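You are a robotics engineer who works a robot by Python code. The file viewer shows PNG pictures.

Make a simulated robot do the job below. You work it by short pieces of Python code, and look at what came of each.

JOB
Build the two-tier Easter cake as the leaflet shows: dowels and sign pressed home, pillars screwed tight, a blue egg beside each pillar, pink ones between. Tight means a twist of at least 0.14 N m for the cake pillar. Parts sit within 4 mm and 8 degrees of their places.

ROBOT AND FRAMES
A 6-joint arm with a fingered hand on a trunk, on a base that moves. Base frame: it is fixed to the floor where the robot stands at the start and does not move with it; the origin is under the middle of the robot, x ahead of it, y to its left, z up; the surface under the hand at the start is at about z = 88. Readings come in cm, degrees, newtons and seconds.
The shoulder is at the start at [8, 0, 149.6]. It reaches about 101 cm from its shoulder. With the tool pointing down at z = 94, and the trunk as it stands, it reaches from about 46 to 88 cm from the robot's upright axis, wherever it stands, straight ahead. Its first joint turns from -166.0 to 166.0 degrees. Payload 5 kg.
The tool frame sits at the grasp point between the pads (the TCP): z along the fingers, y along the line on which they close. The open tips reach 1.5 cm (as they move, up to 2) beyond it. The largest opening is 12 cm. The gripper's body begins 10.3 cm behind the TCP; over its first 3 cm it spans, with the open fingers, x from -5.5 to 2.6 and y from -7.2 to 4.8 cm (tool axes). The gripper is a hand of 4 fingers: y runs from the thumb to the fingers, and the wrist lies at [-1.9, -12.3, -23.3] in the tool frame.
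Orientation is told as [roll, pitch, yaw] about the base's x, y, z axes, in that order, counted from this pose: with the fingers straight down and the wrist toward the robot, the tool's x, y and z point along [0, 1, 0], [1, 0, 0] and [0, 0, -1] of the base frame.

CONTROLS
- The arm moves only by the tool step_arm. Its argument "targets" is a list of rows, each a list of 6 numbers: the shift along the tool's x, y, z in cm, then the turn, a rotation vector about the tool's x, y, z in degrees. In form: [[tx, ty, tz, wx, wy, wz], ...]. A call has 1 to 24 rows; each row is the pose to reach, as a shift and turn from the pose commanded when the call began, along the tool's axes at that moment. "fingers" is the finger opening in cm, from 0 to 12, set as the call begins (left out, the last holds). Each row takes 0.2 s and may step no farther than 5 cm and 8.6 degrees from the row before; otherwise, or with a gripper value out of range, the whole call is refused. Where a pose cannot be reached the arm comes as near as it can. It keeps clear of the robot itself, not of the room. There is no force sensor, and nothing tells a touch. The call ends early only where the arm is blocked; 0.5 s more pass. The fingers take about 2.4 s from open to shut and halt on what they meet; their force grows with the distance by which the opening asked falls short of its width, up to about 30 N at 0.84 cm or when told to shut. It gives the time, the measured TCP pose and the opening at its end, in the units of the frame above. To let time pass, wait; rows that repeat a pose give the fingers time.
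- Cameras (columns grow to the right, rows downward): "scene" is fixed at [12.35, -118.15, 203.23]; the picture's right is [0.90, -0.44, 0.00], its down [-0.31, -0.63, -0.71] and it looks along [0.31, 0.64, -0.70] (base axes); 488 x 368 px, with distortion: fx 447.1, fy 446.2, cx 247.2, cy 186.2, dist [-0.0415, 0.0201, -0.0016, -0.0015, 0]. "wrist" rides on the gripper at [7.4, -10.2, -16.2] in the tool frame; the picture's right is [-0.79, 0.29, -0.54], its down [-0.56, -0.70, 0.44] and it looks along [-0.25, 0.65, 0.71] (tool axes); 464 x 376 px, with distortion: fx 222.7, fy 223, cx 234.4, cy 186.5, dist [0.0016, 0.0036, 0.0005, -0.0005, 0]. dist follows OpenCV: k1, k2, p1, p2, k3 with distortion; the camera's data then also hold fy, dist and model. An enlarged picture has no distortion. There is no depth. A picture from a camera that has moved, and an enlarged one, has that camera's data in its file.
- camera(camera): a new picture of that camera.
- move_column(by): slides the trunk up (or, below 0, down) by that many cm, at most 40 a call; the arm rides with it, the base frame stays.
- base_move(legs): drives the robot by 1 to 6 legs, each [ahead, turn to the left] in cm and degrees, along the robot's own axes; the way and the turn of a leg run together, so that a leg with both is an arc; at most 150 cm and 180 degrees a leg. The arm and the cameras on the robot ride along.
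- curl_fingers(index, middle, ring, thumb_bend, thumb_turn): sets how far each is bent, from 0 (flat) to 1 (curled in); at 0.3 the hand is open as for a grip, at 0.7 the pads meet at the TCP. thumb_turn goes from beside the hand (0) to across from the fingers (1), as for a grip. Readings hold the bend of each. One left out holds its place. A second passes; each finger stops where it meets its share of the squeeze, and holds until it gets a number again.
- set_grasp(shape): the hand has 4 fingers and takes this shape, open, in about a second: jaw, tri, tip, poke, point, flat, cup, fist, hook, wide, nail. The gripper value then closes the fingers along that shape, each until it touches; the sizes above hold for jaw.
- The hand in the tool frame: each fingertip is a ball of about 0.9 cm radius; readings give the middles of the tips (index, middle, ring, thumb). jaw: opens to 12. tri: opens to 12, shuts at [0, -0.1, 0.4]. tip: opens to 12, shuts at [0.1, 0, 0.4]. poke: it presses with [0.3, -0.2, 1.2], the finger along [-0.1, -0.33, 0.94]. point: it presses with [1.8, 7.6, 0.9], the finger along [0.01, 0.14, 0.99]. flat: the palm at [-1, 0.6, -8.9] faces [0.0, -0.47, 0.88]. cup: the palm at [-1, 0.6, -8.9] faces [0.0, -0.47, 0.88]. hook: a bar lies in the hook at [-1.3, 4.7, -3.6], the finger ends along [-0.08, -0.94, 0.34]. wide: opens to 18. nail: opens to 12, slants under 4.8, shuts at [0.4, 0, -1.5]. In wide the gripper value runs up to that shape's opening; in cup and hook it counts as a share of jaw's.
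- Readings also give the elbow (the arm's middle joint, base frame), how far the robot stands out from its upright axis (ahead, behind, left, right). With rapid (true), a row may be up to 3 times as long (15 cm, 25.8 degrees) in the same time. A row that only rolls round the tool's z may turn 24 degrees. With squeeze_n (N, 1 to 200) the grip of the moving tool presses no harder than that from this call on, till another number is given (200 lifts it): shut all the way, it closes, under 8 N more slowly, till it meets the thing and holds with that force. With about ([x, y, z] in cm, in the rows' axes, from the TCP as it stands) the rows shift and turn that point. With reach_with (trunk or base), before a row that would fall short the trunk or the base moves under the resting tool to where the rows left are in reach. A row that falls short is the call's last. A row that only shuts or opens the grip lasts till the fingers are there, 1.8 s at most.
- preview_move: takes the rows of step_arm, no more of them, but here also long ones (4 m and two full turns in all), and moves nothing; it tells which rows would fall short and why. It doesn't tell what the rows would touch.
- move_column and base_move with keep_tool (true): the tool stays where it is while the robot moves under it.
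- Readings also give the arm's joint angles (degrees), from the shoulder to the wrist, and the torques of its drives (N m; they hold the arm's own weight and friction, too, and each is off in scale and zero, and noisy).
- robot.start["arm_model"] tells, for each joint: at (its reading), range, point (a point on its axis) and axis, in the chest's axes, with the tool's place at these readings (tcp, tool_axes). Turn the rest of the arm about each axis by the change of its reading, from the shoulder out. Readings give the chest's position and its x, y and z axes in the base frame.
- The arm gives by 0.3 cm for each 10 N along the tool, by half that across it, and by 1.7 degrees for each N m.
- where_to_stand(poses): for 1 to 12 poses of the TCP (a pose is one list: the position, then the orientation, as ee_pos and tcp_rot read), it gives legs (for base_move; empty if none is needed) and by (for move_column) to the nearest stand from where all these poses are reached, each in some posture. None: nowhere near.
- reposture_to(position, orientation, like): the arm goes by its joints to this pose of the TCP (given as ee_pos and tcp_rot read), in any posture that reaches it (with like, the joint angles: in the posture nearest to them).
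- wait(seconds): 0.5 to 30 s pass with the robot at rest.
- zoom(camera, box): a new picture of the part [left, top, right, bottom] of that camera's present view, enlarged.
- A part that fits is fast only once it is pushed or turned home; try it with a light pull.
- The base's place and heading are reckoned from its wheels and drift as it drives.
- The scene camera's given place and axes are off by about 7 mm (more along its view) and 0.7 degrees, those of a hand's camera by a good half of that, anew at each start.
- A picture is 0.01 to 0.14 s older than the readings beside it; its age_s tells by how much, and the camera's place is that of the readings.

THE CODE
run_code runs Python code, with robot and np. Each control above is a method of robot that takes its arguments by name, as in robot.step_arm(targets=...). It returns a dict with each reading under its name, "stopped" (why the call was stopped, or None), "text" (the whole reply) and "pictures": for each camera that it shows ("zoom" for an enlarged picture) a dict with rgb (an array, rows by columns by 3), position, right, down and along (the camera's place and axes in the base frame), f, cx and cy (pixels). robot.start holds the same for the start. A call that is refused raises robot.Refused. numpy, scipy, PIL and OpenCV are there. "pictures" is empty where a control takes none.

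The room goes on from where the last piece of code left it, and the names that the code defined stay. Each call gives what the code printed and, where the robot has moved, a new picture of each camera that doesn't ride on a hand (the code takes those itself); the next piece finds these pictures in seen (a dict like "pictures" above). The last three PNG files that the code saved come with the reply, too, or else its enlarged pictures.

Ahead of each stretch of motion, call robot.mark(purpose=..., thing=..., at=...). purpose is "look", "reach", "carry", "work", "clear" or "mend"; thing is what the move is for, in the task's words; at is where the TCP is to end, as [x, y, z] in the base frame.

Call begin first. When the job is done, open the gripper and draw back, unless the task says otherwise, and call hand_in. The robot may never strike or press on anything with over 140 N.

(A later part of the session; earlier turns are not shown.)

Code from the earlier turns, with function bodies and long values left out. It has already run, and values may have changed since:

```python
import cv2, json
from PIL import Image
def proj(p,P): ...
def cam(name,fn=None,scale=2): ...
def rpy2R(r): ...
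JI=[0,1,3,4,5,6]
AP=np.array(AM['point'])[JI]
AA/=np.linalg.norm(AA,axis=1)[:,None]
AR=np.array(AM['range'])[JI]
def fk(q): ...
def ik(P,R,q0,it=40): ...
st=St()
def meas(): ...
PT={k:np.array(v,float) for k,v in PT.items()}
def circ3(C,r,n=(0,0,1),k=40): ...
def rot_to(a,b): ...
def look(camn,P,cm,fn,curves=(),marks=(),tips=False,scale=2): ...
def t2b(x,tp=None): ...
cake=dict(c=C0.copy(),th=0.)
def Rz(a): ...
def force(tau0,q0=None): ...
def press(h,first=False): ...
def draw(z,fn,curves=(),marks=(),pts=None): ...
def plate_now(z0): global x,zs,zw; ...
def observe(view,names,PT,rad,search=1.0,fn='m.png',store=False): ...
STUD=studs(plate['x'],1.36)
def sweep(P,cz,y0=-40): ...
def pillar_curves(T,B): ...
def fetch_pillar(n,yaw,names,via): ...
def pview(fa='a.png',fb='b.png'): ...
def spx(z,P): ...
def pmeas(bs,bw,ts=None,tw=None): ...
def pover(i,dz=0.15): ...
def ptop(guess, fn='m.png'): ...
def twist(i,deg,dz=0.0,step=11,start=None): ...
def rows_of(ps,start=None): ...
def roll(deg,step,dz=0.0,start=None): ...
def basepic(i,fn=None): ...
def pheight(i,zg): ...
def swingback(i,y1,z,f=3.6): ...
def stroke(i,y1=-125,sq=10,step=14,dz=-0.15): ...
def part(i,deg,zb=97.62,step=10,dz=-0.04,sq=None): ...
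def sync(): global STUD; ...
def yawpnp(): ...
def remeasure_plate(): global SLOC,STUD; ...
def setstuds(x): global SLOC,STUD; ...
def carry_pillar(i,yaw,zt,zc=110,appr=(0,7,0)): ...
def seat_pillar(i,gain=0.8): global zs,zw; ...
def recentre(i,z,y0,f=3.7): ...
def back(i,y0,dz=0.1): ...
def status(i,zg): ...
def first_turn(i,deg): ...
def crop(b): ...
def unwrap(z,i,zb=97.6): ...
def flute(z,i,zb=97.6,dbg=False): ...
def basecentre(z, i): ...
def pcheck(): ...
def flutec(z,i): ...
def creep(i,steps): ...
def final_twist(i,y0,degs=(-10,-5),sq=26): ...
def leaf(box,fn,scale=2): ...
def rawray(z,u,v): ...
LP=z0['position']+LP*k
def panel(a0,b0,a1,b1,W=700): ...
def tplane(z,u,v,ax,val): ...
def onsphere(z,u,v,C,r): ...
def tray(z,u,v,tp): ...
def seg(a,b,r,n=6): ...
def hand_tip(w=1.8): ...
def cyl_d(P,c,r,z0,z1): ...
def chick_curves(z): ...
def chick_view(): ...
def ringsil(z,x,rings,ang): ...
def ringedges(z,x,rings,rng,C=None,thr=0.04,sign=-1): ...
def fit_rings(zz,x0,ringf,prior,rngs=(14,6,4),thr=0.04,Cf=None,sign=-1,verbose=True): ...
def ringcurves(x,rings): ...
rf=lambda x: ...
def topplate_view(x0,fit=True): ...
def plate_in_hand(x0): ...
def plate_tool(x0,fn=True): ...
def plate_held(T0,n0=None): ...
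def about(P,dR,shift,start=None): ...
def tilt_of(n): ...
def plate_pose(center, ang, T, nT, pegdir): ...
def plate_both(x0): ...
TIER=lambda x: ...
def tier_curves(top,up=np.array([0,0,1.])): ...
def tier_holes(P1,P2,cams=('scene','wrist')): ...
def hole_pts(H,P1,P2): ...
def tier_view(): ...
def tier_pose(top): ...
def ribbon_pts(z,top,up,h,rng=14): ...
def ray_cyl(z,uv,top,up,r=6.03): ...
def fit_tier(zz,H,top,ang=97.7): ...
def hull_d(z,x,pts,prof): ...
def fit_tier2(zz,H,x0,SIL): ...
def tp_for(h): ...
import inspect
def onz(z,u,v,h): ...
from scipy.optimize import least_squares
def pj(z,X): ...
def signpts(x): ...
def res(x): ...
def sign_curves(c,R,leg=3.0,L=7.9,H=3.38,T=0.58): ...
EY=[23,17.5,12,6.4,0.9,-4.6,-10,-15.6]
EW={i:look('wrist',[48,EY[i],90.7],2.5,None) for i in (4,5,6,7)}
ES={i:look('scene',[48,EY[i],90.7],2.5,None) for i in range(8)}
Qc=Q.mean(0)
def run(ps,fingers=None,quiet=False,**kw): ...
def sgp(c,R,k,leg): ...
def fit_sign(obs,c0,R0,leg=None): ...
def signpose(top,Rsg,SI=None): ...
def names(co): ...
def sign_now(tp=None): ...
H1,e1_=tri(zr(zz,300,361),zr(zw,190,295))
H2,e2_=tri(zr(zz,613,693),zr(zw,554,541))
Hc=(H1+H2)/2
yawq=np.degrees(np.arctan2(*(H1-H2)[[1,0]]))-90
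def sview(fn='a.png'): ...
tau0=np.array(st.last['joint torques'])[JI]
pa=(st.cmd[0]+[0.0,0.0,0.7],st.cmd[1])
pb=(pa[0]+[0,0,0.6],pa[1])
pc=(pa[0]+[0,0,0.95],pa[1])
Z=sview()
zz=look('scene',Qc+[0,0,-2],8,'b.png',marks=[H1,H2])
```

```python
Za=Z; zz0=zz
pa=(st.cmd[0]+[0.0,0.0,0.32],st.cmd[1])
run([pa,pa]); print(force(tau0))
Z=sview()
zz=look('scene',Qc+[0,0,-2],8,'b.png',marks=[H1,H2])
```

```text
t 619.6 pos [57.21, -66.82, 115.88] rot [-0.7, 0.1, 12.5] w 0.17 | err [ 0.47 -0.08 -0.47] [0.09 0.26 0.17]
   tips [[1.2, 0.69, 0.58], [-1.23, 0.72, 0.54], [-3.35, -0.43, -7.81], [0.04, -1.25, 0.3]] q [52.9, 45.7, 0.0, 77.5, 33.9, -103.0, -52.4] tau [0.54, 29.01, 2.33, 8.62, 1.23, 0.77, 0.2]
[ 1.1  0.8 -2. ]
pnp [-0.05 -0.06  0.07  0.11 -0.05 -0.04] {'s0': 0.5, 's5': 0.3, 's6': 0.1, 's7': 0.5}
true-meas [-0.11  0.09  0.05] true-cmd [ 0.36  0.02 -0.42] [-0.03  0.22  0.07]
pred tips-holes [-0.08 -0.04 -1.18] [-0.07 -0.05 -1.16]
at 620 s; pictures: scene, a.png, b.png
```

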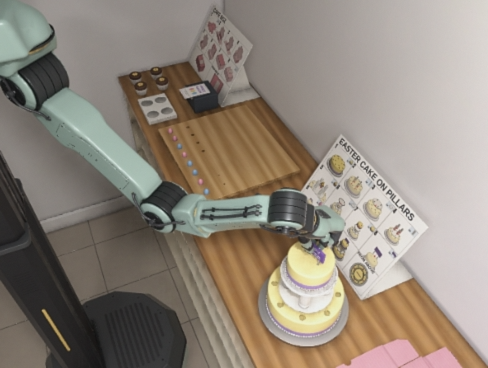

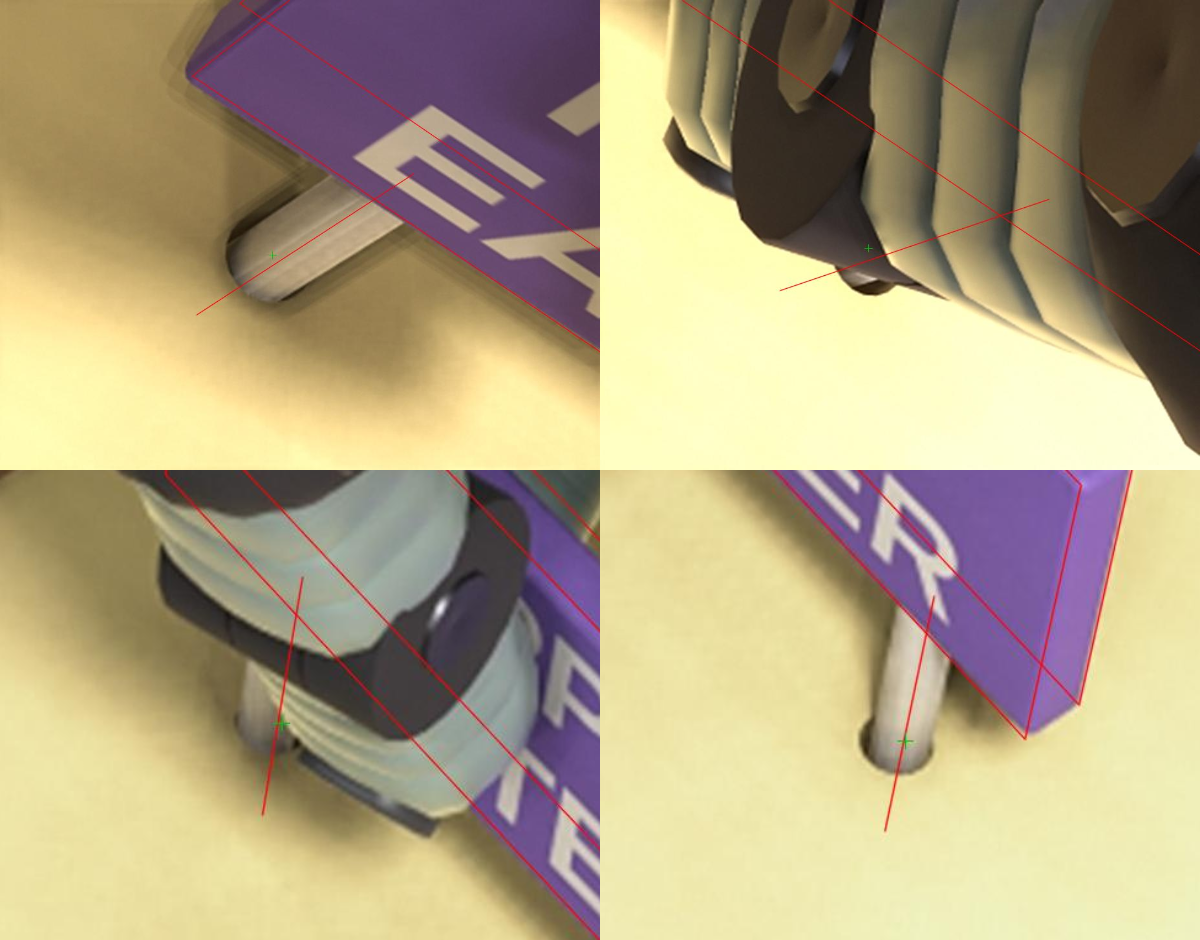

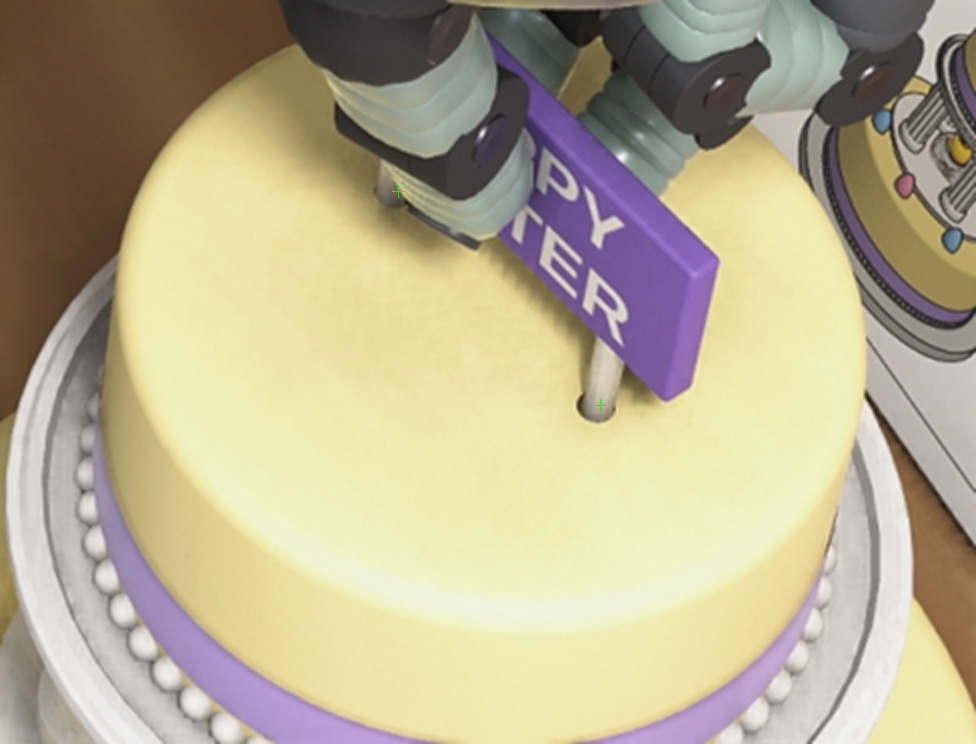

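```python
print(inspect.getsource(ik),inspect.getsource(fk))
def eggmask(z,col=None):
    im=cv2.GaussianBlur(z['rgb'],(0,0),1.0).astype(float); s_=im.sum(2)+1e-6
    b=im[...,2]/s_; g=im[...,1]/s_
    return b-0.55*g
E2={i:look('scene',[48,EY[i],90.7],2.5,None) for i in range(8)}
ims=[]
for i in range(8):
    im=E2[i]['im']; h,w_=im.shape[:2]; ims.append(cv2.resize(im[h//2-130:h//2+130,w_//2-130:w_//2+130],(390,390),interpolation=cv2.INTER_CUBIC))
Image.fromarray(np.vstack([np.hstack(ims[:4]),np.hstack(ims[4:])])).save('a.png')
Image.fromarray(panel(0.0,0.68,0.26,0.99,W=750)).save('b.png')
m=eggmask(E2[6]); Image.fromarray(np.clip(m*1000,0,255).astype(np.uint8)).save('c.png'); print(np.percentile(m,[1,50,90,99]))
```

```text
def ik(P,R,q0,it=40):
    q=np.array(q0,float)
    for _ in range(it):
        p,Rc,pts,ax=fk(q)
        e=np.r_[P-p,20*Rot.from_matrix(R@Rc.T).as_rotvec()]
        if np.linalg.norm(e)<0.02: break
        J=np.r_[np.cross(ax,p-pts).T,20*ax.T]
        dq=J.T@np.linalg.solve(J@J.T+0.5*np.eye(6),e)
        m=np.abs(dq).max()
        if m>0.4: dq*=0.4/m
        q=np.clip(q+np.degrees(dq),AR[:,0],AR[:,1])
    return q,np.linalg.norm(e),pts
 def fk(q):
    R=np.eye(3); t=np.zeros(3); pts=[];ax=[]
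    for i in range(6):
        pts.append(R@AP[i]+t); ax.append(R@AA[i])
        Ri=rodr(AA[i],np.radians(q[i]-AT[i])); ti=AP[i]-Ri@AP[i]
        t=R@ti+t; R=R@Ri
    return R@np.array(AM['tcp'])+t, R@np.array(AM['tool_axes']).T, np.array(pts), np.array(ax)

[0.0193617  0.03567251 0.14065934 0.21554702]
at 620 s; pictures: a.png, b.png, c.png
```

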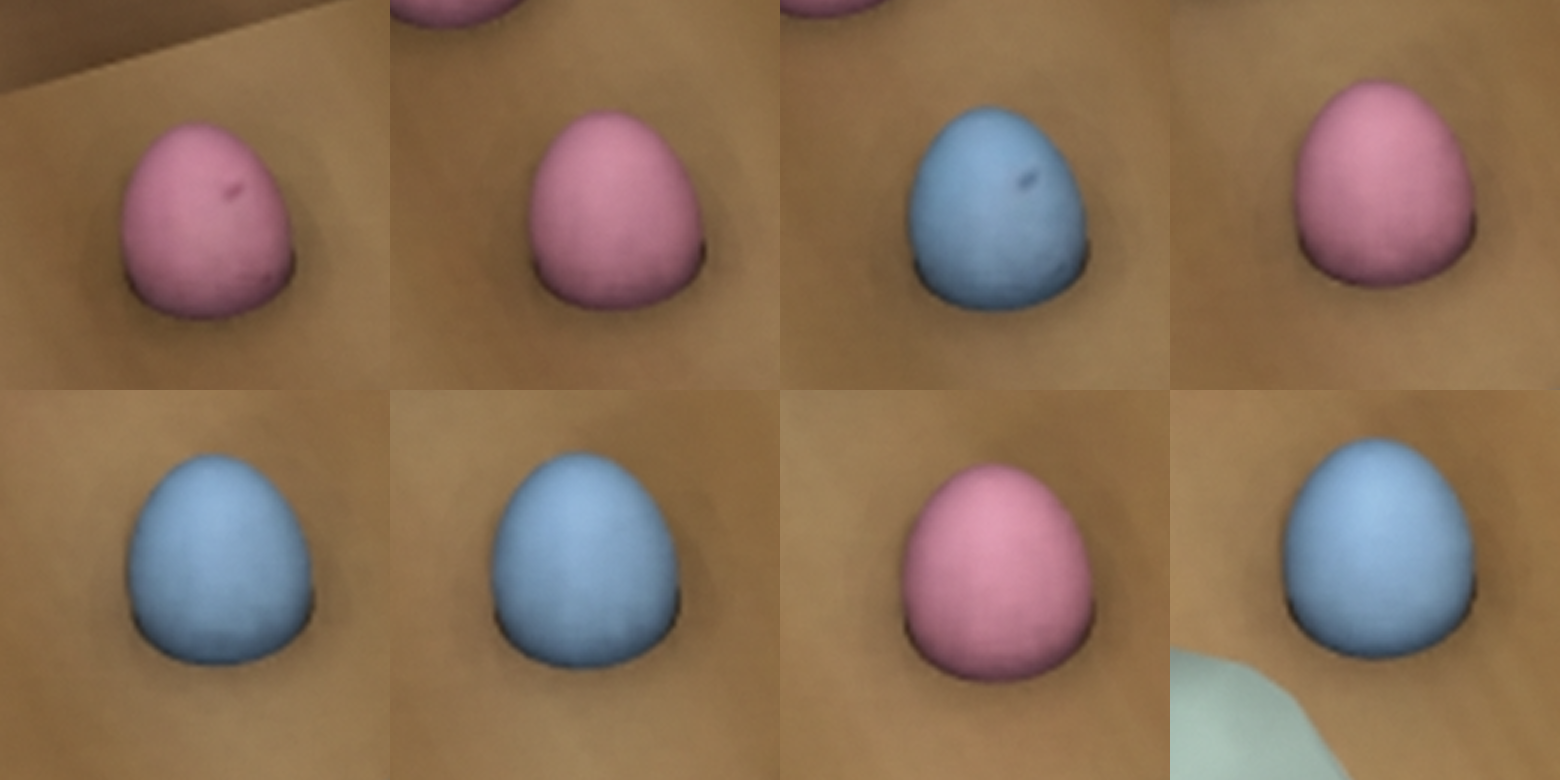

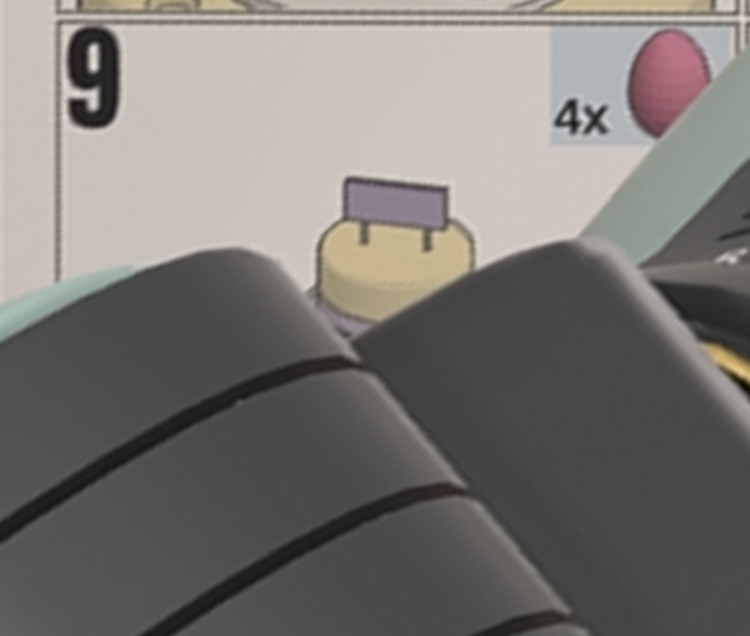

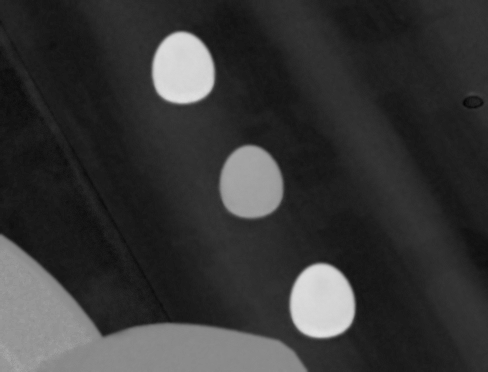

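```python
def egg_contour(z,P):
    m=eggmask(z); u=proj(z,np.array([P]))[0]; ui=np.round(u).astype(int)
    v=np.median(m[max(0,ui[1]-4):ui[1]+5,max(0,ui[0]-4):ui[0]+5]); bg=np.percentile(m,15)
    k=3; mm=cv2.resize(m,None,fx=k,fy=k,interpolation=cv2.INTER_CUBIC)
    n,lab=cv2.connectedComponents((mm>bg+0.5*(v-bg)).astype(np.uint8)); L=lab[ui[1]*k,ui[0]*k]
    c=max(cv2.findContours((lab==L).astype(np.uint8),cv2.RETR_EXTERNAL,cv2.CHAIN_APPROX_NONE)[0],key=len)[:,0].astype(float)
    c=(c+.5)/k-.5; h,w_=m.shape; c=c[(c[:,0]>2)&(c[:,0]<w_-3)&(c[:,1]>2)&(c[:,1]<h-3)]
    return c[np.linspace(0,len(c)-1,60).astype(int)]
def egg_pts(C,sh,axis=None,zmin=-9,nt=28,na=40):
    R_,au,al,ex=sh; t=np.linspace(-np.pi/2,np.pi/2,nt)
    zz_=np.where(t>0,au,al)*np.sin(t); rr=R_*np.cos(t)*np.where(t>0,1-ex*np.sin(t)**2,1)
    if zmin>-5:
        r0=np.interp(zmin,zz_,rr); rr=np.where(zz_<zmin,r0,rr); zz_=np.maximum(zz_,zmin)
    a=np.linspace(0,2*np.pi,na,endpoint=False)
    X=np.stack([np.outer(rr,np.cos(a)),np.outer(rr,np.sin(a)),np.repeat(zz_[:,None],na,1)],-1).reshape(-1,3)
    if axis is not None: X=X@rot_to(np.array([0,0,1.]),axis/np.linalg.norm(axis)).T
    return X+C
def hull_res(z,X,c):
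    U=proj(z,X); cen=c.mean(0); H=U[cv2.convexHull(U.astype(np.float32),returnPoints=False)[:,0]]
    d=np.roll(H,-1,0)-H; n=np.c_[d[:,1],-d[:,0]]; n/=np.linalg.norm(n,axis=1)[:,None]+1e-12
    n*=np.sign(((H-U.mean(0))*n).sum(1))[:,None]
    s=(c@n.T-(H*n).sum(1)).max(1)
    return s*((X.mean(0)-z['position'])@z['along'])/z['f']
def egg_outline(z,X):
    U=proj(z,X); i=cv2.convexHull(U.astype(np.float32),returnPoints=False)[:,0]; return X[np.r_[i,i[0]]]
EV=[(i,E2[i],egg_contour(E2[i],[48.1,EY[i],90.7])) for i in range(7)]+[(7,ES[7],egg_contour(ES[7],[48,EY[7],90.7]))]+[(i,EW[i],egg_contour(EW[i],[48.1,EY[i],90.7])) for i in (4,5,6,7)]
def eres(x):
    return np.concatenate([hull_res(z,egg_pts(np.r_[x[4+2*i:6+2*i],x[3]],(x[0],x[1],1.1,x[2]),zmin=89.85-x[3]),c) for i,z,c in EV])
r=least_squares(eres,np.r_[0.95,1.5,0.05,90.3,np.array([[48.1,y] for y in EY]).ravel()],loss='soft_l1',f_scale=0.03,diff_step=None,x_scale=0.1)
print(r.x[:4].round(3),r.x[4:].reshape(8,2).round(2),np.abs(r.fun).reshape(-1,60).mean(1).round(3))
EGG=np.c_[r.x[4:].reshape(8,2),np.full(8,r.x[3])]; ESH=(r.x[0],r.x[1],1.1,r.x[2])
ims=[]
for i,z,c in EV[4:]:
    draw(z,'/tmp/t.jpg',curves=[egg_outline(z,egg_pts(EGG[i],ESH,zmin=89.85-r.x[3]))],pts=c); im=np.array(Image.open('/tmp/t.jpg'))
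    if z['position'][2]>150: h,w_=im.shape[:2]; im=im[h//2-130:h//2+130,w_//2-130:w_//2+130]
    ims.append(cv2.resize(im,(390,390)))
Image.fromarray(np.vstack([np.hstack(ims[:4]),np.hstack(ims[4:])])).save('a.png')
```

```text
[ 0.931  1.513  0.124 90.332] [[ 48.01  22.74]
 [ 48.06  17.35]
 [ 48.11  11.95]
 [ 48.17   6.56]
 [ 48.2    1.17]
 [ 48.25  -4.22]
 [ 48.31  -9.62]
 [ 48.35 -15.01]] [0.008 0.006 0.007 0.004 0.012 0.006 0.008 0.007 0.012 0.004 0.01  0.009]
at 620 s; pictures: a.png
```

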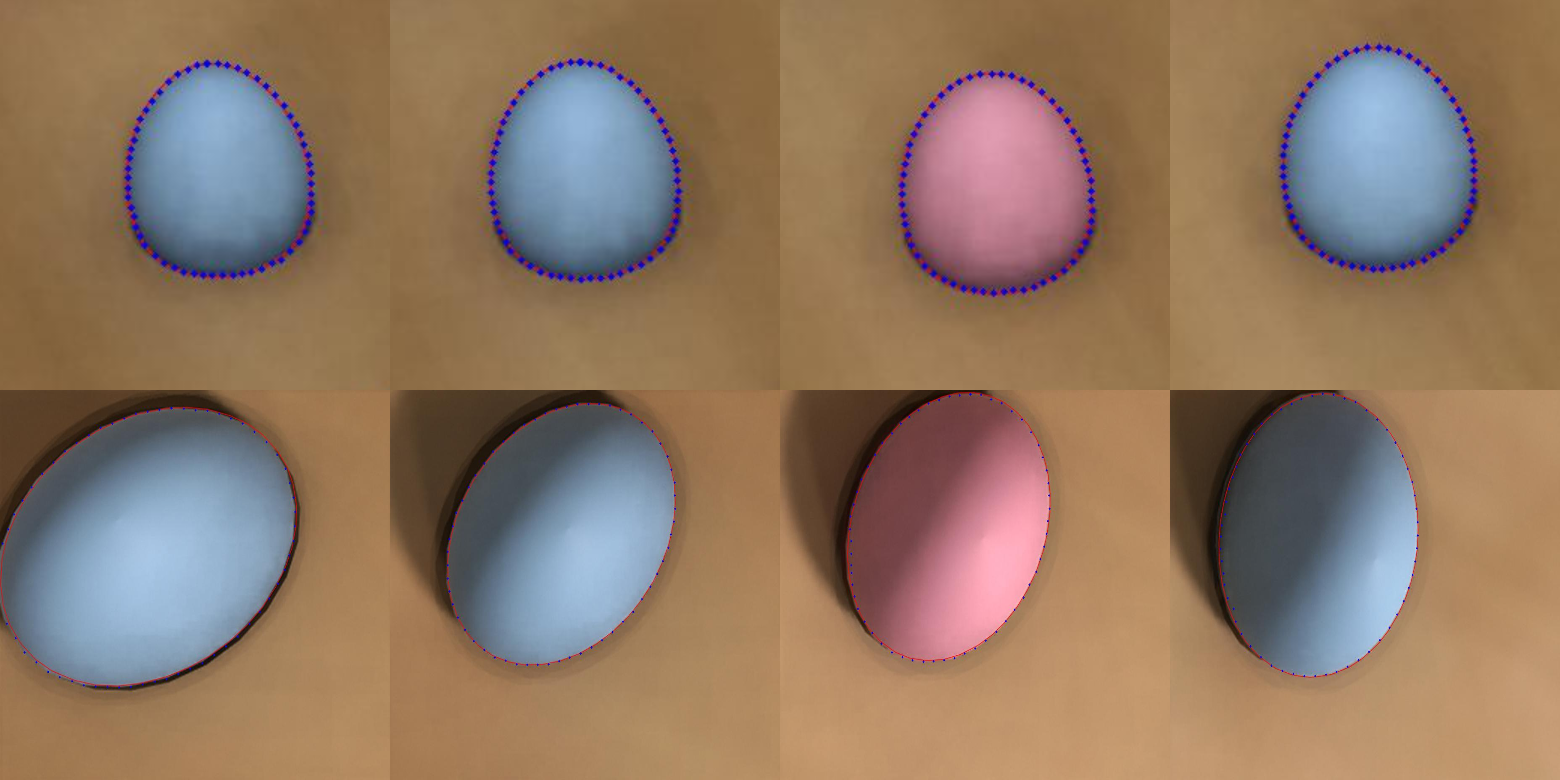

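```python
def hand_full(w=1.86):
    P,Rr=hand_tip(w); P=list(P); Rr=list(Rr)
    for x_ in (-4.5,-2.6,-0.6,1.4):
        for (y_,z_,r_1) in [(3.3,-9.0,1.5),(3.0,-11,1.7),(0.5,-10.5,1.5),(1.0,-13.5,1.6),(-2.0,-12.0,1.5),(-2,-15.5,1.6),(-5.2,-12.5,1.5),(-6.3,-15,1.6)]:
            P.append([x_,y_,z_]); Rr.append(r_1)
    for t in np.linspace(0,1,5): P.append((1-t)*np.array([-1.6,-5,-16])+t*np.array([-1.9,-12.3,-23.3])); Rr.append(4.3+1.7*t)
    for t in np.linspace(0,1,4): P.append((1-t)*np.array([7.8,-11.2,-17.3])+t*np.array([1,-10,-19])); Rr.append(3.0)
    return np.array(P,float),np.array(Rr)
cc=np.array(cake['c'])[:3]; print(cc, len(STUD), np.round(STUD,2) if not isinstance(STUD,dict) else STUD)
PIL=[cc[:2]+5.09*np.array([np.cos(np.radians(a)),np.sin(np.radians(a))]) for a in (52.7,142.7,-127.3,-37.3)]
ln=np.cross(LP[1]-LP[0],LP[3]-LP[0]); ln/=np.linalg.norm(ln); ln*=-np.sign(ln[0]); print(np.round(LP,1),ln)
SGC=np.r_[Hc[:2],115.35]
def obst(X,eggs=(),low=True):
    D=[cyl_d(X,cc,7.55,105.1,105.85),cyl_d(X,cc,6.35,105.5,111.7)]+[cyl_d(X,p,1.5,97,105.2) for p in PIL]
    L=np.abs((X-SGC)@Rz(yawq))-[0.3,4.0,1.8]; D.append(np.linalg.norm(np.maximum(L,0),axis=1)+np.minimum(L.max(1),0))
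    a=(X-LP[0])@(LP[1]-LP[0])/np.sum((LP[1]-LP[0])**2); b=(X-LP[0])@(LP[3]-LP[0])/np.sum((LP[3]-LP[0])**2)
    F=LP[0]+np.outer(np.clip(a,0,1),LP[1]-LP[0])+np.outer(np.clip(b,0,1),LP[3]-LP[0]); D.append(np.linalg.norm(X-F,axis=1))
    D.append(96-X[:,0])
    for e in eggs: D.append(cyl_d(X,np.array(e),0.95,e[2]-1,e[2]+1.5))
    if low: D+=[cyl_d(X,cc,11.1,88,96.88),cyl_d(X,cc,7.5,96,97.35),np.where(X[:,0]>30,X[:,2]-np.where(X[:,1]>-20,89.85,88.3),99)]
    return np.min(D,0)
HPF,HRF=hand_full(2.8); far=HPF[:,2]<-1.5
EIN=np.array([0.03,0,0.43])
def seatpose(k,rpy,h=1.1):
    R=rpy2R(rpy); return (np.r_[PT['s%d'%k][:2],96.88+h]-R@EIN,R)
def hclear(tp,eggs=()):
    X=tp[0]+HPF@tp[1].T; return min((obst(X[far],eggs)-HRF[far]).min(),(obst(X[~far],eggs,low=False)-HRF[~far]).min())
yaws=np.arange(-150,91,15); rolls=np.arange(-50,51,10)
CL={}
for k in range(8):
    others=[np.r_[PT['s%d'%j][:2],97.4] for j in range(8) if j!=k]
    CL[k]=np.array([[hclear(seatpose(k,[ro,0,ya]),others) for ya in yaws] for ro in rolls])
    print('seat',k,'      ',' '.join('%4d'%y for y in yaws))
    for ro,row in zip(rolls,CL[k]):
        if row.max()>0.3: print('   roll %4d '%ro,' '.join('%4.1f'%v if v>0.3 else '   .' for v in row))
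```

```text
[ 57.00333377 -66.89868088  96.87504484] 4 [[ 60.07 -62.89  98.96]
 [ 52.92 -63.8   98.95]
 [ 53.83 -70.94  98.95]
 [ 60.97 -70.02  98.95]]
[[ 89.  -29.8 114.7]
 [ 87.9 -71.8 113.9]
 [ 72.6 -71.1  88.1]
 [ 73.7 -29.1  88.9]] [-0.86093008  0.01313143  0.50855379]
seat 0        -150 -135 -120 -105  -90  -75  -60  -45  -30  -15    0   15   30   45   60   75   90
   roll  -50     .    .    .    .    .    .    .    .  0.4  1.2  1.3  1.4  1.5  0.9  0.5    .    .
   roll  -40     .    .    .    .    .    .    .    .    .  0.4  0.9  0.9  0.9  0.8  0.6    .    .
   roll   20   1.2    .    .    .    .    .    .    .    .    .    .    .    .    .    .    .    .
   roll   30   1.2  0.9    .    .    .    .    .    .    .    .    .    .    .    .    .    .    .
   roll   40   1.2  0.8    .    .    .    .    .    .    .    .    .    .    .    .    .    .    .
   roll   50   1.3  0.6    .    .    .    .    .    .    .    .    .    .    .    .    .    .    .
seat 1        -150 -135 -120 -105  -90  -75  -60  -45  -30  -15    0   15   30   45   60   75   90
   roll  -50     .    .    .    .    .  0.4  1.0  1.3  1.4  1.1  0.5    .    .    .    .    .    .
   roll  -40     .    .    .    .    .    .  0.4  0.9  0.9  0.9  0.5    .    .    .    .    .    .
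seat 2        -150 -135 -120 -105  -90  -75  -60  -45  -30  -15    0   15   30   45   60   75   90
   roll  -50     .    .    .    .    .    .  1.5  0.9  0.5    .    .    .    .    .    .    .    .
   roll  -40     .    .    .    .    .  0.7  0.9  0.8  0.6    .    .    .    .    .    .    .    .
   roll   10     .    .    .    .    .    .    .    .    .    .    .    .    .    .    .    .  0.7
   roll   20     .    .    .    .    .    .    .    .    .    .    .    .    .    .    .  0.8  1.8
   roll   30     .    .    .    .    .    .    .    .    .    .    .    .    .    .  0.9  1.5  1.9
   roll   40     .    .    .    .    .    .    .    .    .    .    .    .    .  0.6  1.0  1.6  1.4
   roll   50     .    .    .    .    .    .    .    .    .    .    .    .    .  0.4  0.8  0.7    .
seat 3        -150 -135 -120 -105  -90  -75  -60  -45  -30  -15    0   15   30   45   60   75   90
   roll  -50   1.0    .    .    .    .    .    .    .    .    .    .    .    .    .    .    .    .
   roll  -40   0.4  0.6    .    .    .    .    .    .    .    .    .    .    .    .    .    .    .
   roll   10     .    .    .    .    .    .    .    .    .    .    .    .    .  0.7  0.9    .    .
   roll   20     .    .    .    .    .    .    .    .    .    .    .    .  0.8  1.6  1.6  1.0    .
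   roll   30     .    .    .    .    .    .    .    .    .    .    .  0.5  1.1  1.6  1.6  1.0  0.4
   roll   40     .    .    .    .    .    .    .    .    .    .    .  0.5  1.1  1.6  1.6  1.0  0.4
   roll   50     .    .    .    .    .    .    .    .    .    .    .  0.5  1.1  1.4  1.4  1.0  0.4
seat 4        -150 -135 -120 -105  -90  -75  -60  -45  -30  -15    0   15   30   45   60   75   90
   roll  -50   1.5  0.9  0.5    .    .    .    .    .    .    .    .    .    .    .    .    .    .
   roll  -40   0.9  0.8  0.6    .    .    .    .    .    .    .    .    .    .    .    .    .    .
   roll   10     .    .    .    .    .    .    .    .    .    .  0.7  0.9    .    .    .    .    .
   roll   20     .    .    .    .    .    .    .    .    .  0.8  1.8  1.6  1.2    .    .    .    .
   roll   30     .    .    .    .    .    .    .    .  0.9  1.5  1.9  1.8  1.2  0.9    .    .    .
   roll   40     .    .    .    .    .    .    .  0.6  1.0  1.6  1.7  1.7  1.2  0.8    .    .    .
   roll   50     .    .    .    .    .    .    .  0.4  0.8  1.4  1.4  1.4  1.3  0.6    .    .    .
seat 5        -150 -135 -120 -105  -90  -75  -60  -45  -30  -15    0   15   30   45   60   75   90
   roll   10     .    .    .    .    .    .    .  0.7  0.9    .    .    .    .    .    .    .    .
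   roll   20     .    .    .    .    .    .  0.8  1.6  1.6  1.0    .    .    .    .    .    .    .
   roll   30     .    .    .    .    .  0.5  1.1  1.6  1.6  1.0  0.4    .    .    .    .    .    .
   roll   40     .    .    .    .    .  0.5  1.1  1.6  1.6  1.0  0.4    .    .    .    .    .    .
   roll   50     .    .    .    .    .  0.5  1.1  1.4  1.4  1.0  0.4    .    .    .    .    .    .
seat 6        -150 -135 -120 -105  -90  -75  -60  -45  -30  -15    0   15   30   45   60   75   90
   roll  -50     .    .    .    .    .    .    .    .    .    .    .    .    .    .  0.4  1.2  1.3
   roll  -40     .    .    .    .    .    .    .    .    .    .    .    .    .    .    .  0.4  0.9
   roll   10     .    .    .    .  0.7  0.9    .    .    .    .    .    .    .    .    .    .    .
   roll   20     .    .    .  0.8  1.8  1.6  1.2    .    .    .    .    .    .    .    .    .    .
   roll   30     .    .  0.9  1.5  1.9  1.8  1.2  0.9    .    .    .    .    .    .    .    .    .
   roll   40     .  0.6  1.0  1.6  1.7  1.7  1.2  0.8    .    .    .    .    .    .    .    .    .
   roll   50     .  0.4  0.8  1.4  1.4  1.4  1.3  0.6    .    .    .    .    .    .    .    .    .
seat 7        -150 -135 -120 -105  -90  -75  -60  -45  -30  -15    0   15   30   45   60   75   90
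   roll  -50     .    .    .    .    .    .    .    .    .    .    .  0.4  1.0  1.3  1.4  1.1  0.5
   roll  -40     .    .    .    .    .    .    .    .    .    .    .    .  0.4  0.9  0.9  0.9  0.5
   roll   10     .  0.7  0.9    .    .    .    .    .    .    .    .    .    .    .    .    .    .
   roll   20   0.8  1.6  1.6  1.0    .    .    .    .    .    .    .    .    .    .    .    .    .
   roll   30   1.1  1.6  1.6  1.0  0.4    .    .    .    .    .    .    .    .    .    .    .    .
   roll   40   1.1  1.6  1.6  1.0  0.4    .    .    .    .    .    .    .    .    .    .    .    .
   roll   50   1.1  1.4  1.4  1.0  0.4    .    .    .    .    .    .    .    .    .    .    .    .
at 620 s; pictures: none, as the robot has not moved
```

```python
CH0=np.array(st.last['chest position']); RB0=np.array(st.last['chest axes']).T; Qn=np.array(st.last['joint angles'])[JI]
print(AP.round(1),AA.round(2))
def armik(tp,ch=None,Rb=None,q0=None):
    ch=CH0 if ch is None else ch; Rb=RB0 if Rb is None else Rb
    q,e,pts=ik(Rb.T@(tp[0]-ch),Rb.T@tp[1],Qn if q0 is None else q0,it=60); W=ch+pts@Rb.T
    m=np.min(np.minimum(q-AR[:,0],AR[:,1]-q))
    X=np.array([W[2]+(W[4]-W[2])*t for t in np.linspace(0,1,8)]+[W[1]+(W[2]-W[1])*t for t in np.linspace(0.4,1,4)])
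    return q,e,m,(obst(X)-6.5).min(),W
def best(k,ch,Rb=None,n=3,cmin=0.8,yy=np.arange(-165,106,7.5),rr=(-55,-50,-45,-40,15,20,25,30)):
    others=[np.r_[PT['s%d'%j][:2],97.4] for j in range(8) if j!=k]; out=[]
    for ro in rr:
        for ya in yy:
            key=(k,ro,ya)
            if key not in HC: HC[key]=hclear(seatpose(k,[ro,0,ya]),others)
            if HC[key]<cmin: continue
            q,e,m,ac,W=armik(seatpose(k,[ro,0,ya]),ch,Rb)
            if e<0.1 and ac>1: out.append((min(m,25)/25+min(HC[key],1.5)/1.5+min(ac,5)/10,ro,ya,round(HC[key],1),round(m),round(ac,1),q.round(0)))
    out.sort(key=lambda a:-a[0]); return out[:n]
HC={}
import time; t0=time.time()
for by,dz in [(-20.8,0),(-20.8,-10)]:
    print('base y',by,'dz',dz)
    for k in range(8):
        o=best(k,np.array([CH0[0],by,CH0[2]+dz]),n=2); print('  s%d'%k,[a[1:] for a in o])
print(time.time()-t0)
```

```text
[[  8.   -0.   10.5]
 [  8.   -0.    0. ]
 [ 31.8  14.5 -29.9]
 [ 40.2  19.7 -24. ]
 [ 52.9  27.4  -6.3]
 [ 57.1  27.4 -11.9]] [[ 0.    0.   -1.  ]
 [ 0.52 -0.85  0.  ]
 [ 0.52 -0.85  0.  ]
 [ 0.55  0.33  0.77]
 [ 0.28 -0.94  0.21]
 [ 0.6   0.   -0.8 ]]
base y -20.8 dz 0
  s0 [(-50, np.float64(22.5), np.float64(1.5), 44, np.float64(14.7), array([ 41.,   3., 103.,  21., -50., -87.])), (-50, np.float64(30.0), np.float64(1.5), 45, np.float64(14.0), array([ 45.,   4., 102.,  32., -55., -99.]))]
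  s1 [(-50, np.float64(-30.0), np.float64(1.4), 49, np.float64(15.3), array([ 19.,  25.,  72., -51., -66.,   1.])), (-45, np.float64(-37.5), np.float64(1.4), 44, np.float64(14.8), array([ 19.,  28.,  69., -50., -71.,   7.]))]
  s2 [(-45, np.float64(-45.0), np.float64(0.9), 38, np.float64(11.2), array([ 22.,  44.,  40., -55., -67.,  21.])), (-50, np.float64(-45.0), np.float64(0.9), 30, np.float64(10.6), array([ 21.,  47.,  32., -61., -66.,  25.]))]
  s3 []
  s4 []
  s5 [(15, np.float64(-37.5), np.float64(1.7), 43, np.float64(10.4), array([ 60.,  33.,  69.,  27., -72., -20.])), (20, np.float64(-45.0), np.float64(1.6), 45, np.float64(10.8), array([ 61.,  31.,  71.,  28., -70., -12.]))]
  s6 [(15, np.float64(-82.5), np.float64(1.7), 42, np.float64(10.4), array([ 49.,  15.,  97.,  -9., -73.,  37.])), (20, np.float64(-90.0), np.float64(1.8), 44, np.float64(10.8), array([ 49.,  13.,  98., -11., -71.,  47.]))]
  s7 [(20, np.float64(-120.0), np.float64(1.6), 26, np.float64(11.9), array([ 32.,  14.,  97., -36., -89.,  87.])), (25, np.float64(-127.5), np.float64(1.9), 25, np.float64(12.4), array([ 30.,  13.,  97., -40., -90.,  98.]))]
base y -20.8 dz -10
  s0 [(-50, np.float64(22.5), np.float64(1.5), 32, np.float64(14.7), array([ 41.,   7., 115.,  18., -66., -80.])), (-50, np.float64(30.0), np.float64(1.5), 33, np.float64(14.0), array([ 45.,   8., 114.,  27., -69., -90.]))]
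  s1 [(-50, np.float64(-30.0), np.float64(1.4), 39, np.float64(11.8), array([ 19.,  27.,  86., -47., -76., -11.])), (-45, np.float64(-37.5), np.float64(1.4), 34, np.float64(11.8), array([ 19.,  31.,  82., -47., -81.,  -4.]))]
  s2 [(-45, np.float64(-60.0), np.float64(1.3), 32, np.float64(7.9), array([ 22.,  55.,  35., -55., -83.,  25.])), (-45, np.float64(-52.5), np.float64(1.2), 34, np.float64(10.0), array([ 22.,  48.,  49., -53., -81.,  15.]))]
  s3 []
  s4 [(30, np.float64(-22.5), np.float64(1.3), 28, np.float64(10.0), array([ 61.,  59.,  30.,  45., -77., -35.])), (25, np.float64(-15.0), np.float64(1.4), 18, np.float64(9.7), array([ 60.,  65.,  20.,  43., -76., -45.]))]
  s5 [(15, np.float64(-37.5), np.float64(1.7), 30, np.float64(10.4), array([ 60.,  36.,  80.,  26., -85., -14.])), (20, np.float64(-45.0), np.float64(1.6), 32, np.float64(10.8), array([ 61.,  34.,  82.,  26., -83.,  -5.]))]
  s6 [(15, np.float64(-82.5), np.float64(1.7), 26, np.float64(10.4), array([ 49.,  20., 107.,  -9., -89.,  35.])), (20, np.float64(-90.0), np.float64(1.8), 28, np.float64(10.8), array([ 49.,  18., 109., -11., -87.,  44.]))]
  s7 [(-50, np.float64(52.5), np.float64(1.3), 25, np.float64(15.9), array([  62.,   14.,  106.,   54.,  -90., -118.])), (30, np.float64(-112.5), np.float64(1.3), 26, np.float64(14.4), array([ 35.,  12., 115., -30., -89.,  77.]))]
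11.13640809059143
at 620 s; pictures: none, as the robot has not moved
```

```python
def fmt(o): return ' | '.join('r%d y%d c%.1f m%d a%d'%a[1:6] for a in o)
for by,hd,dz in [(-33,0,-5),(-37,0,0),(-37,0,-6),(-42,0,0),(-42,0,5),(-35,-30,-3)]:
    print('base y',by,'heading',hd,'dz',dz)
    for k in range(8):
        o=best(k,np.array([CH0[0],by,CH0[2]+dz]),Rz(hd),n=2); print('  s%d'%k,fmt(o), o[0][-1] if o else '')
```

```text
base y -33 heading 0 dz -5
  s0 r-50 y22 c1.5 m27 a14 | r-50 y30 c1.5 m27 a14 [ 26.  -5. 120.   3. -56. -66.]
  s1 r-50 y-30 c1.4 m33 a14 | r-45 y-37 c1.4 m28 a14 [  7.  22.  86. -54. -82.   1.]
  s2 r-50 y-60 c1.5 m24 a6 | r-45 y-60 c1.3 m24 a7 [ 12.  50.  35. -59. -91.  33.]
  s3  
  s4 r25 y-7 c1.8 m26 a9 | r30 y-15 c1.5 m28 a10 [ 56.  41.  59.  42. -89. -36.]
  s5 r15 y-37 c1.7 m30 a10 | r20 y-45 c1.6 m32 a10 [ 54.  20.  99.  22. -85.  -7.]
  s6 r15 y-82 c1.7 m28 a10 | r20 y-90 c1.8 m28 a10 [ 38.   6. 118. -16. -87.  45.]
  s7 r-50 y60 c1.4 m28 a15 | r-45 y52 c1.4 m30 a14 [  56.    1.  114.   54.  -87. -122.]
base y -37 heading 0 dz 0
  s0 r-50 y22 c1.5 m32 a14 | r-50 y30 c1.5 m31 a14 [ 19.  -9. 115.  -5. -48. -58.]
  s1 r-50 y-30 c1.4 m34 a15 | r-45 y-37 c1.4 m29 a14 [  2.  20.  80. -56. -81.  10.]
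  s2 r-45 y-60 c1.3 m26 a7 | r-45 y-52 c1.2 m28 a10 [  9.  46.  36. -55. -89.  39.]
  s3  
  s4 r15 y7 c1.7 m26 a8 | r20 y0 c1.8 m28 a9 [ 51.  37.  61.  38. -89. -51.]
  s5 r15 y-37 c1.7 m36 a10 | r20 y-45 c1.6 m39 a10 [ 51.  13. 100.  21. -79.  -7.]
  s6 r15 y-82 c1.7 m31 a10 | r20 y-90 c1.8 m31 a10 [ 33.   0. 116. -19. -81.  51.]
  s7 r-50 y60 c1.4 m35 a15 | r-45 y52 c1.4 m32 a14 [  52.   -5.  112.   53.  -80. -127.]
base y -37 heading 0 dz -6
  s0 r-45 y7 c1.4 m26 a14 | r-50 y15 c1.4 m25 a15 [ 13.  -2. 121. -20. -67. -37.]
  s1 r-50 y-30 c1.4 m29 a13 | r-45 y-30 c1.4 m28 a13 [  2.  21.  88. -55. -86.   2.]
  s2 r-50 y-60 c1.5 m19 a6 | r-45 y-52 c1.2 m22 a9 [  8.  47.  42. -59. -96.  31.]
  s3 r20 y30 c0.8 m23 a5 [ 45.  60.  25.  41. -92. -69.]
  s4 r30 y-15 c1.5 m26 a10 | r25 y-15 c1.4 m26 a9 [ 55.  34.  72.  44. -89. -23.]
  s5 r15 y-37 c1.7 m27 a10 | r20 y-45 c1.6 m30 a10 [ 51.  16. 106.  20. -88.  -3.]
  s6 r15 y-82 c1.7 m24 a10 | r20 y-90 c1.8 m24 a10 [ 33.   4. 123. -19. -91.  48.]
  s7 r-50 y60 c1.4 m27 a15 | r-45 y60 c1.4 m25 a14 [  52.   -3.  120.   52.  -86. -118.]
base y -42 heading 0 dz 0
  s0 r-50 y22 c1.5 m30 a14 | r-50 y30 c1.5 m29 a14 [ 10. -10. 117. -15. -49. -47.]
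  s1 r-50 y-30 c1.4 m30 a14 | r-45 y-37 c1.4 m25 a14 [ -3.  20.  80. -58. -85.  13.]
  s2 r-50 y-60 c1.5 m22 a6 | r-55 y-52 c1.2 m24 a6 [  4.  51.  24. -57. -92.  45.]
  s3 r15 y45 c1.2 m18 a5 | r20 y30 c0.8 m25 a5 [ 40.  58.  20.  38. -90. -84.]
  s4 r20 y0 c1.8 m26 a9 | r25 y-7 c1.8 m28 a10 [ 49.  30.  73.  39. -89. -39.]
  s5 r15 y-37 c1.7 m36 a10 | r20 y-45 c1.6 m39 a10 [ 47.   8. 106.  18. -79.  -2.]
  s6 r15 y-82 c1.7 m28 a10 | r20 y-90 c1.8 m27 a10 [ 26.  -3. 119. -23. -84.  57.]
  s7 r-50 y60 c1.4 m30 a15 | r-45 y52 c1.4 m28 a14 [  46.  -10.  117.   51.  -75. -123.]
base y -42 heading 0 dz 5
  s0 r-50 y22 c1.5 m38 a14 | r-50 y30 c1.5 m37 a14 [ 10. -11. 109. -17. -41. -43.]
  s1 r-50 y-30 c1.4 m34 a15 | r-45 y-37 c1.4 m30 a14 [ -3.  20.  71. -58. -81.  20.]
  s2 r-45 y-52 c1.2 m30 a10 | r-45 y-45 c0.9 m33 a9 [  4.  41.  38. -56. -85.  41.]
  s3  
  s4 r15 y7 c1.7 m31 a9 | r20 y0 c1.8 m33 a10 [ 48.  30.  65.  38. -84. -51.]
  s5 r15 y-37 c1.7 m44 a10 | r20 y-45 c1.6 m46 a10 [ 47.   6. 100.  19. -71.  -5.]
  s6 r15 y-82 c1.7 m34 a10 | r20 y-90 c1.8 m34 a10 [ 26.  -5. 113. -23. -76.  61.]
  s7 r-50 y60 c1.4 m38 a15 | r-45 y52 c1.4 m35 a14 [  46.  -11.  109.   53.  -70. -130.]
base y -35 heading -30 dz -3
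  s0 r-50 y22 c1.5 m28 a14 | r-50 y30 c1.5 m28 a14 [-15.  -7. 119.  -8. -53. -54.]
  s1 r-50 y-30 c1.4 m30 a15 | r-45 y-37 c1.4 m25 a14 [-30.  22.  82. -56. -85.   7.]
  s2 r-50 y-60 c1.5 m23 a6 | r-55 y-52 c1.2 m25 a6 [-24.  53.  26. -58. -92.  41.]
  s3 r20 y30 c0.8 m13 a6 [ 13.  62.  15.  41. -85. -73.]
  s4 r25 y-7 c1.8 m27 a9 | r30 y-15 c1.5 m29 a10 [ 21.  33.  69.  41. -88. -31.]
  s5 r15 y-37 c1.7 m32 a10 | r20 y-45 c1.6 m35 a10 [ 19.  13. 105.  19. -83.  -3.]
  s6 r15 y-82 c1.7 m28 a10 | r20 y-90 c1.8 m27 a10 [ -0.   2. 119. -21. -87.  52.]
  s7 r-50 y60 c1.4 m30 a15 | r-45 y52 c1.4 m27 a14 [  18.   -5.  117.   51.  -80. -120.]
at 620 s; pictures: none, as the robot has not moved
```

```python
tp=meas(); X=tp[0]+HPF@tp[1].T; zs_=look('scene',t2b([0,-8,-15],tp),22,None)
q,e,m,ac,W=armik(tp)
draw(zs_,'a.png',curves=[circ3(C,r_1,C-zs_['position']) for C,r_1 in list(zip(X,HRF))[-41:]]+[circ3(C,6.5,C-zs_['position']) for C in (W[2],W[3],W[4])],marks=[t2b([7.4,-10.2,-16.2],tp)])
draw(zs_,'b.png',marks=[t2b([7.4,-10.2,-16.2],tp)])
zq=look('wrist',PT['s7'],1.6,'c.png',curves=[circ3(PT['s7']-[0,0,d_],0.85,np.array([0,0,1.])) for d_ in (0,0.3,0.6)])
```

```text
at 620 s; pictures: a.png, b.png, c.png
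```

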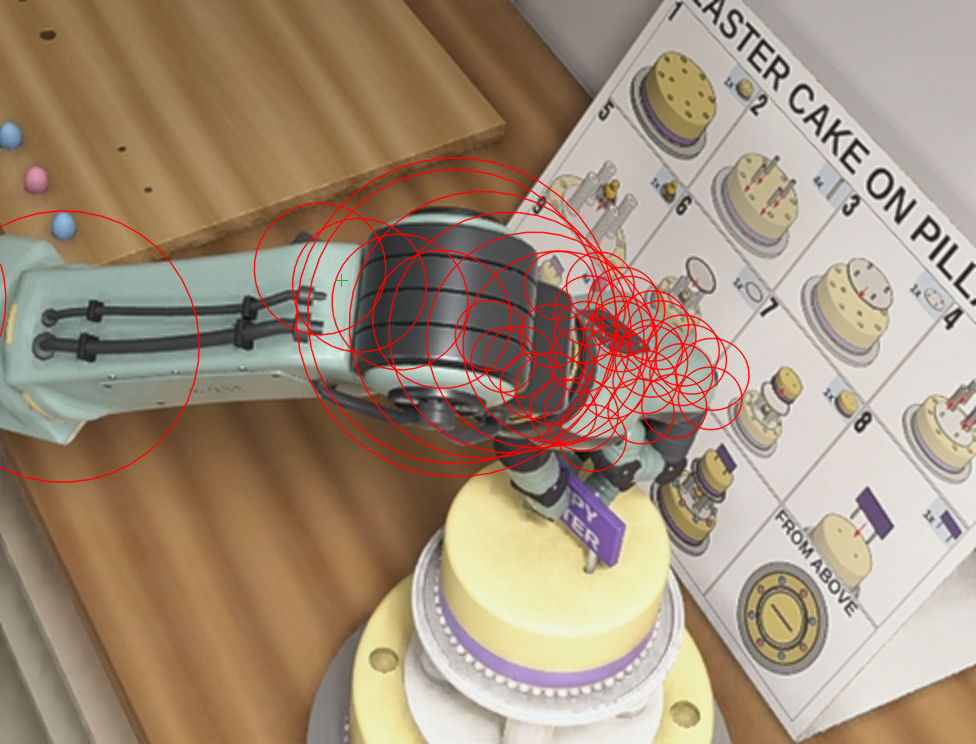

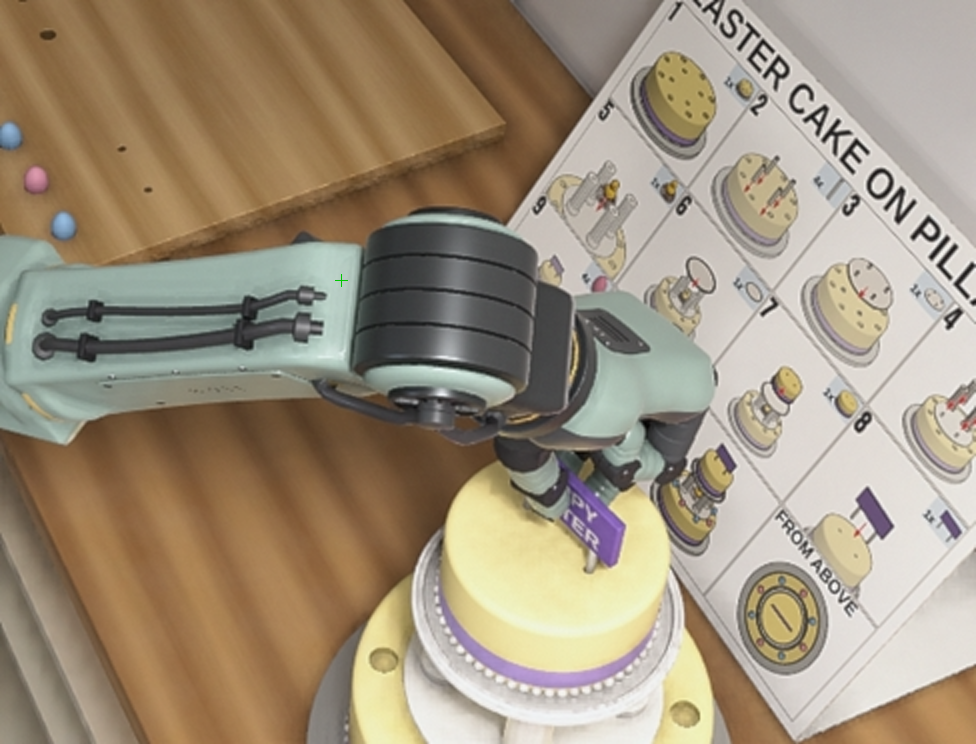

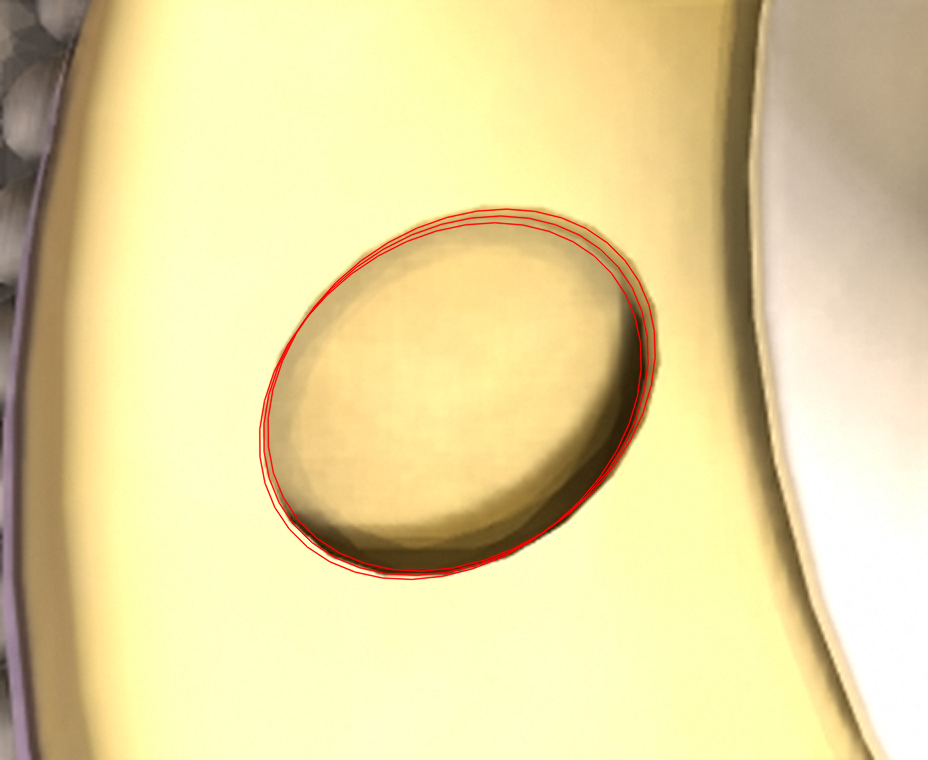

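```python
ims=[]
for k in (4,2):
    P=PT['s%d'%k]; zq=look('scene',P,1.6,None); h,w_=zq['im'].shape[:2]; ims.append(cv2.resize(zq['im'][h//2-150:h//2+150,w_//2-150:w_//2+150],(600,600),interpolation=cv2.INTER_CUBIC))
    draw(zq,'/tmp/t.jpg',curves=[circ3(P,0.85,np.array([0,0,1.])),circ3(P-[0,0,0.5],0.72,np.array([0,0,1.]))]); im=np.array(Image.open('/tmp/t.jpg')); ims.append(cv2.resize(im[h//2-150:h//2+150,w_//2-150:w_//2+150],(600,600),interpolation=cv2.INTER_CUBIC))
Image.fromarray(np.vstack([np.hstack(ims[:2]),np.hstack(ims[2:])])).save('a.png')
HPO,HRO=hand_full(3.2)
def pickpose(i,rpy,h=1.1):
    R=rpy2R(rpy); return (np.r_[EGG[i,:2],89.85+h]-R@EIN,R)
def bclear(tp,left,HP=None,HR=None):
    HP=HPO if HP is None else HP; HR=HRO if HR is None else HR
    X=tp[0]+HP@tp[1].T; fr=HP[:,2]<-1.5
    d=[(X[fr,2]-89.85-HR[fr]).min()]
    for j in left:
        d.append((cyl_d(X,EGG[j],0.2,90.3,91.1)-0.75-HR).min())
    L=np.abs(X-[58,45,92])-[20,16,4]; d.append((np.linalg.norm(np.maximum(L,0),axis=1)-HR).min())
    return min(d)
CHL=CH0+[0,0,-10]
for i,ro,left in [(6,20,[0,1,2,3,4,5,7]),(3,30,[0,1,2,4,5,7]),(1,-47,[0,2,4,5,7]),(0,-47,[2,4,5,7]),(0,20,[1,2,3,4,5,6,7]),(1,30,[2,3,4,5,6,7]),(3,-47,[2,4,5,6,7]),(6,-47,[2,4,5,7])]:
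    s_=''
    for ya in range(-105,46,15):
        tp=pickpose(i,[ro,0,ya]); q,e,m,ac,W=armik(tp,CHL,q0=np.array([-12,5,115,-6,-87,9.])); s_+=' y%d:%.1f/%s'%(ya,bclear(tp,left),'%d'%m if e<0.1 else 'x')
    print('egg',i,'roll',ro,s_)
```

```text
egg 6 roll 20  y-105:0.6/x y-90:0.1/x y-75:0.2/4 y-60:0.8/14 y-45:1.0/15 y-30:0.7/14 y-15:1.0/14 y0:1.3/16 y15:1.5/20 y30:2.1/19 y45:1.6/11
egg 3 roll 30  y-105:0.4/x y-90:0.1/x y-75:0.1/2 y-60:0.6/13 y-45:0.4/24 y-30:-0.1/23 y-15:0.1/22 y0:0.3/23 y15:0.6/26 y30:1.5/32 y45:1.1/23
egg 1 roll -47  y-105:-0.4/x y-90:-1.6/x y-75:-1.6/x y-60:-1.6/x y-45:-1.6/x y-30:-1.6/x y-15:-1.6/1 y0:-1.2/6 y15:0.9/14 y30:1.0/24 y45:0.3/34
egg 0 roll -47  y-105:-1.6/x y-90:-1.6/x y-75:-1.8/x y-60:-2.2/x y-45:-2.2/x y-30:-2.2/x y-15:-2.1/x y0:-1.7/10 y15:-1.1/16 y30:-1.1/24 y45:-1.1/34
egg 0 roll 20  y-105:-1.0/x y-90:-0.7/x y-75:-0.0/x y-60:0.8/4 y-45:1.0/12 y-30:0.7/21 y-15:1.0/29 y0:1.3/35 y15:1.5/38 y30:2.1/38 y45:1.6/35
egg 1 roll 30  y-105:0.7/x y-90:0.2/x y-75:0.1/1 y-60:0.6/10 y-45:0.4/20 y-30:-0.1/30 y-15:0.1/32 y0:0.3/31 y15:0.6/34 y30:1.4/38 y45:1.1/32
egg 3 roll -47  y-105:-0.4/x y-90:0.1/x y-75:0.1/x y-60:-0.1/x y-45:-0.9/x y-30:-1.3/x y-15:-0.7/x y0:1.4/6 y15:1.4/15 y30:1.4/26 y45:0.3/32
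egg 6 roll -47  y-105:-0.4/x y-90:0.1/x y-75:0.1/x y-60:-0.1/x y-45:0.4/x y-30:1.2/x y-15:1.4/4 y0:1.4/14 y15:1.4/25 y30:1.4/22 y45:0.4/17
at 620 s; pictures: a.png
```

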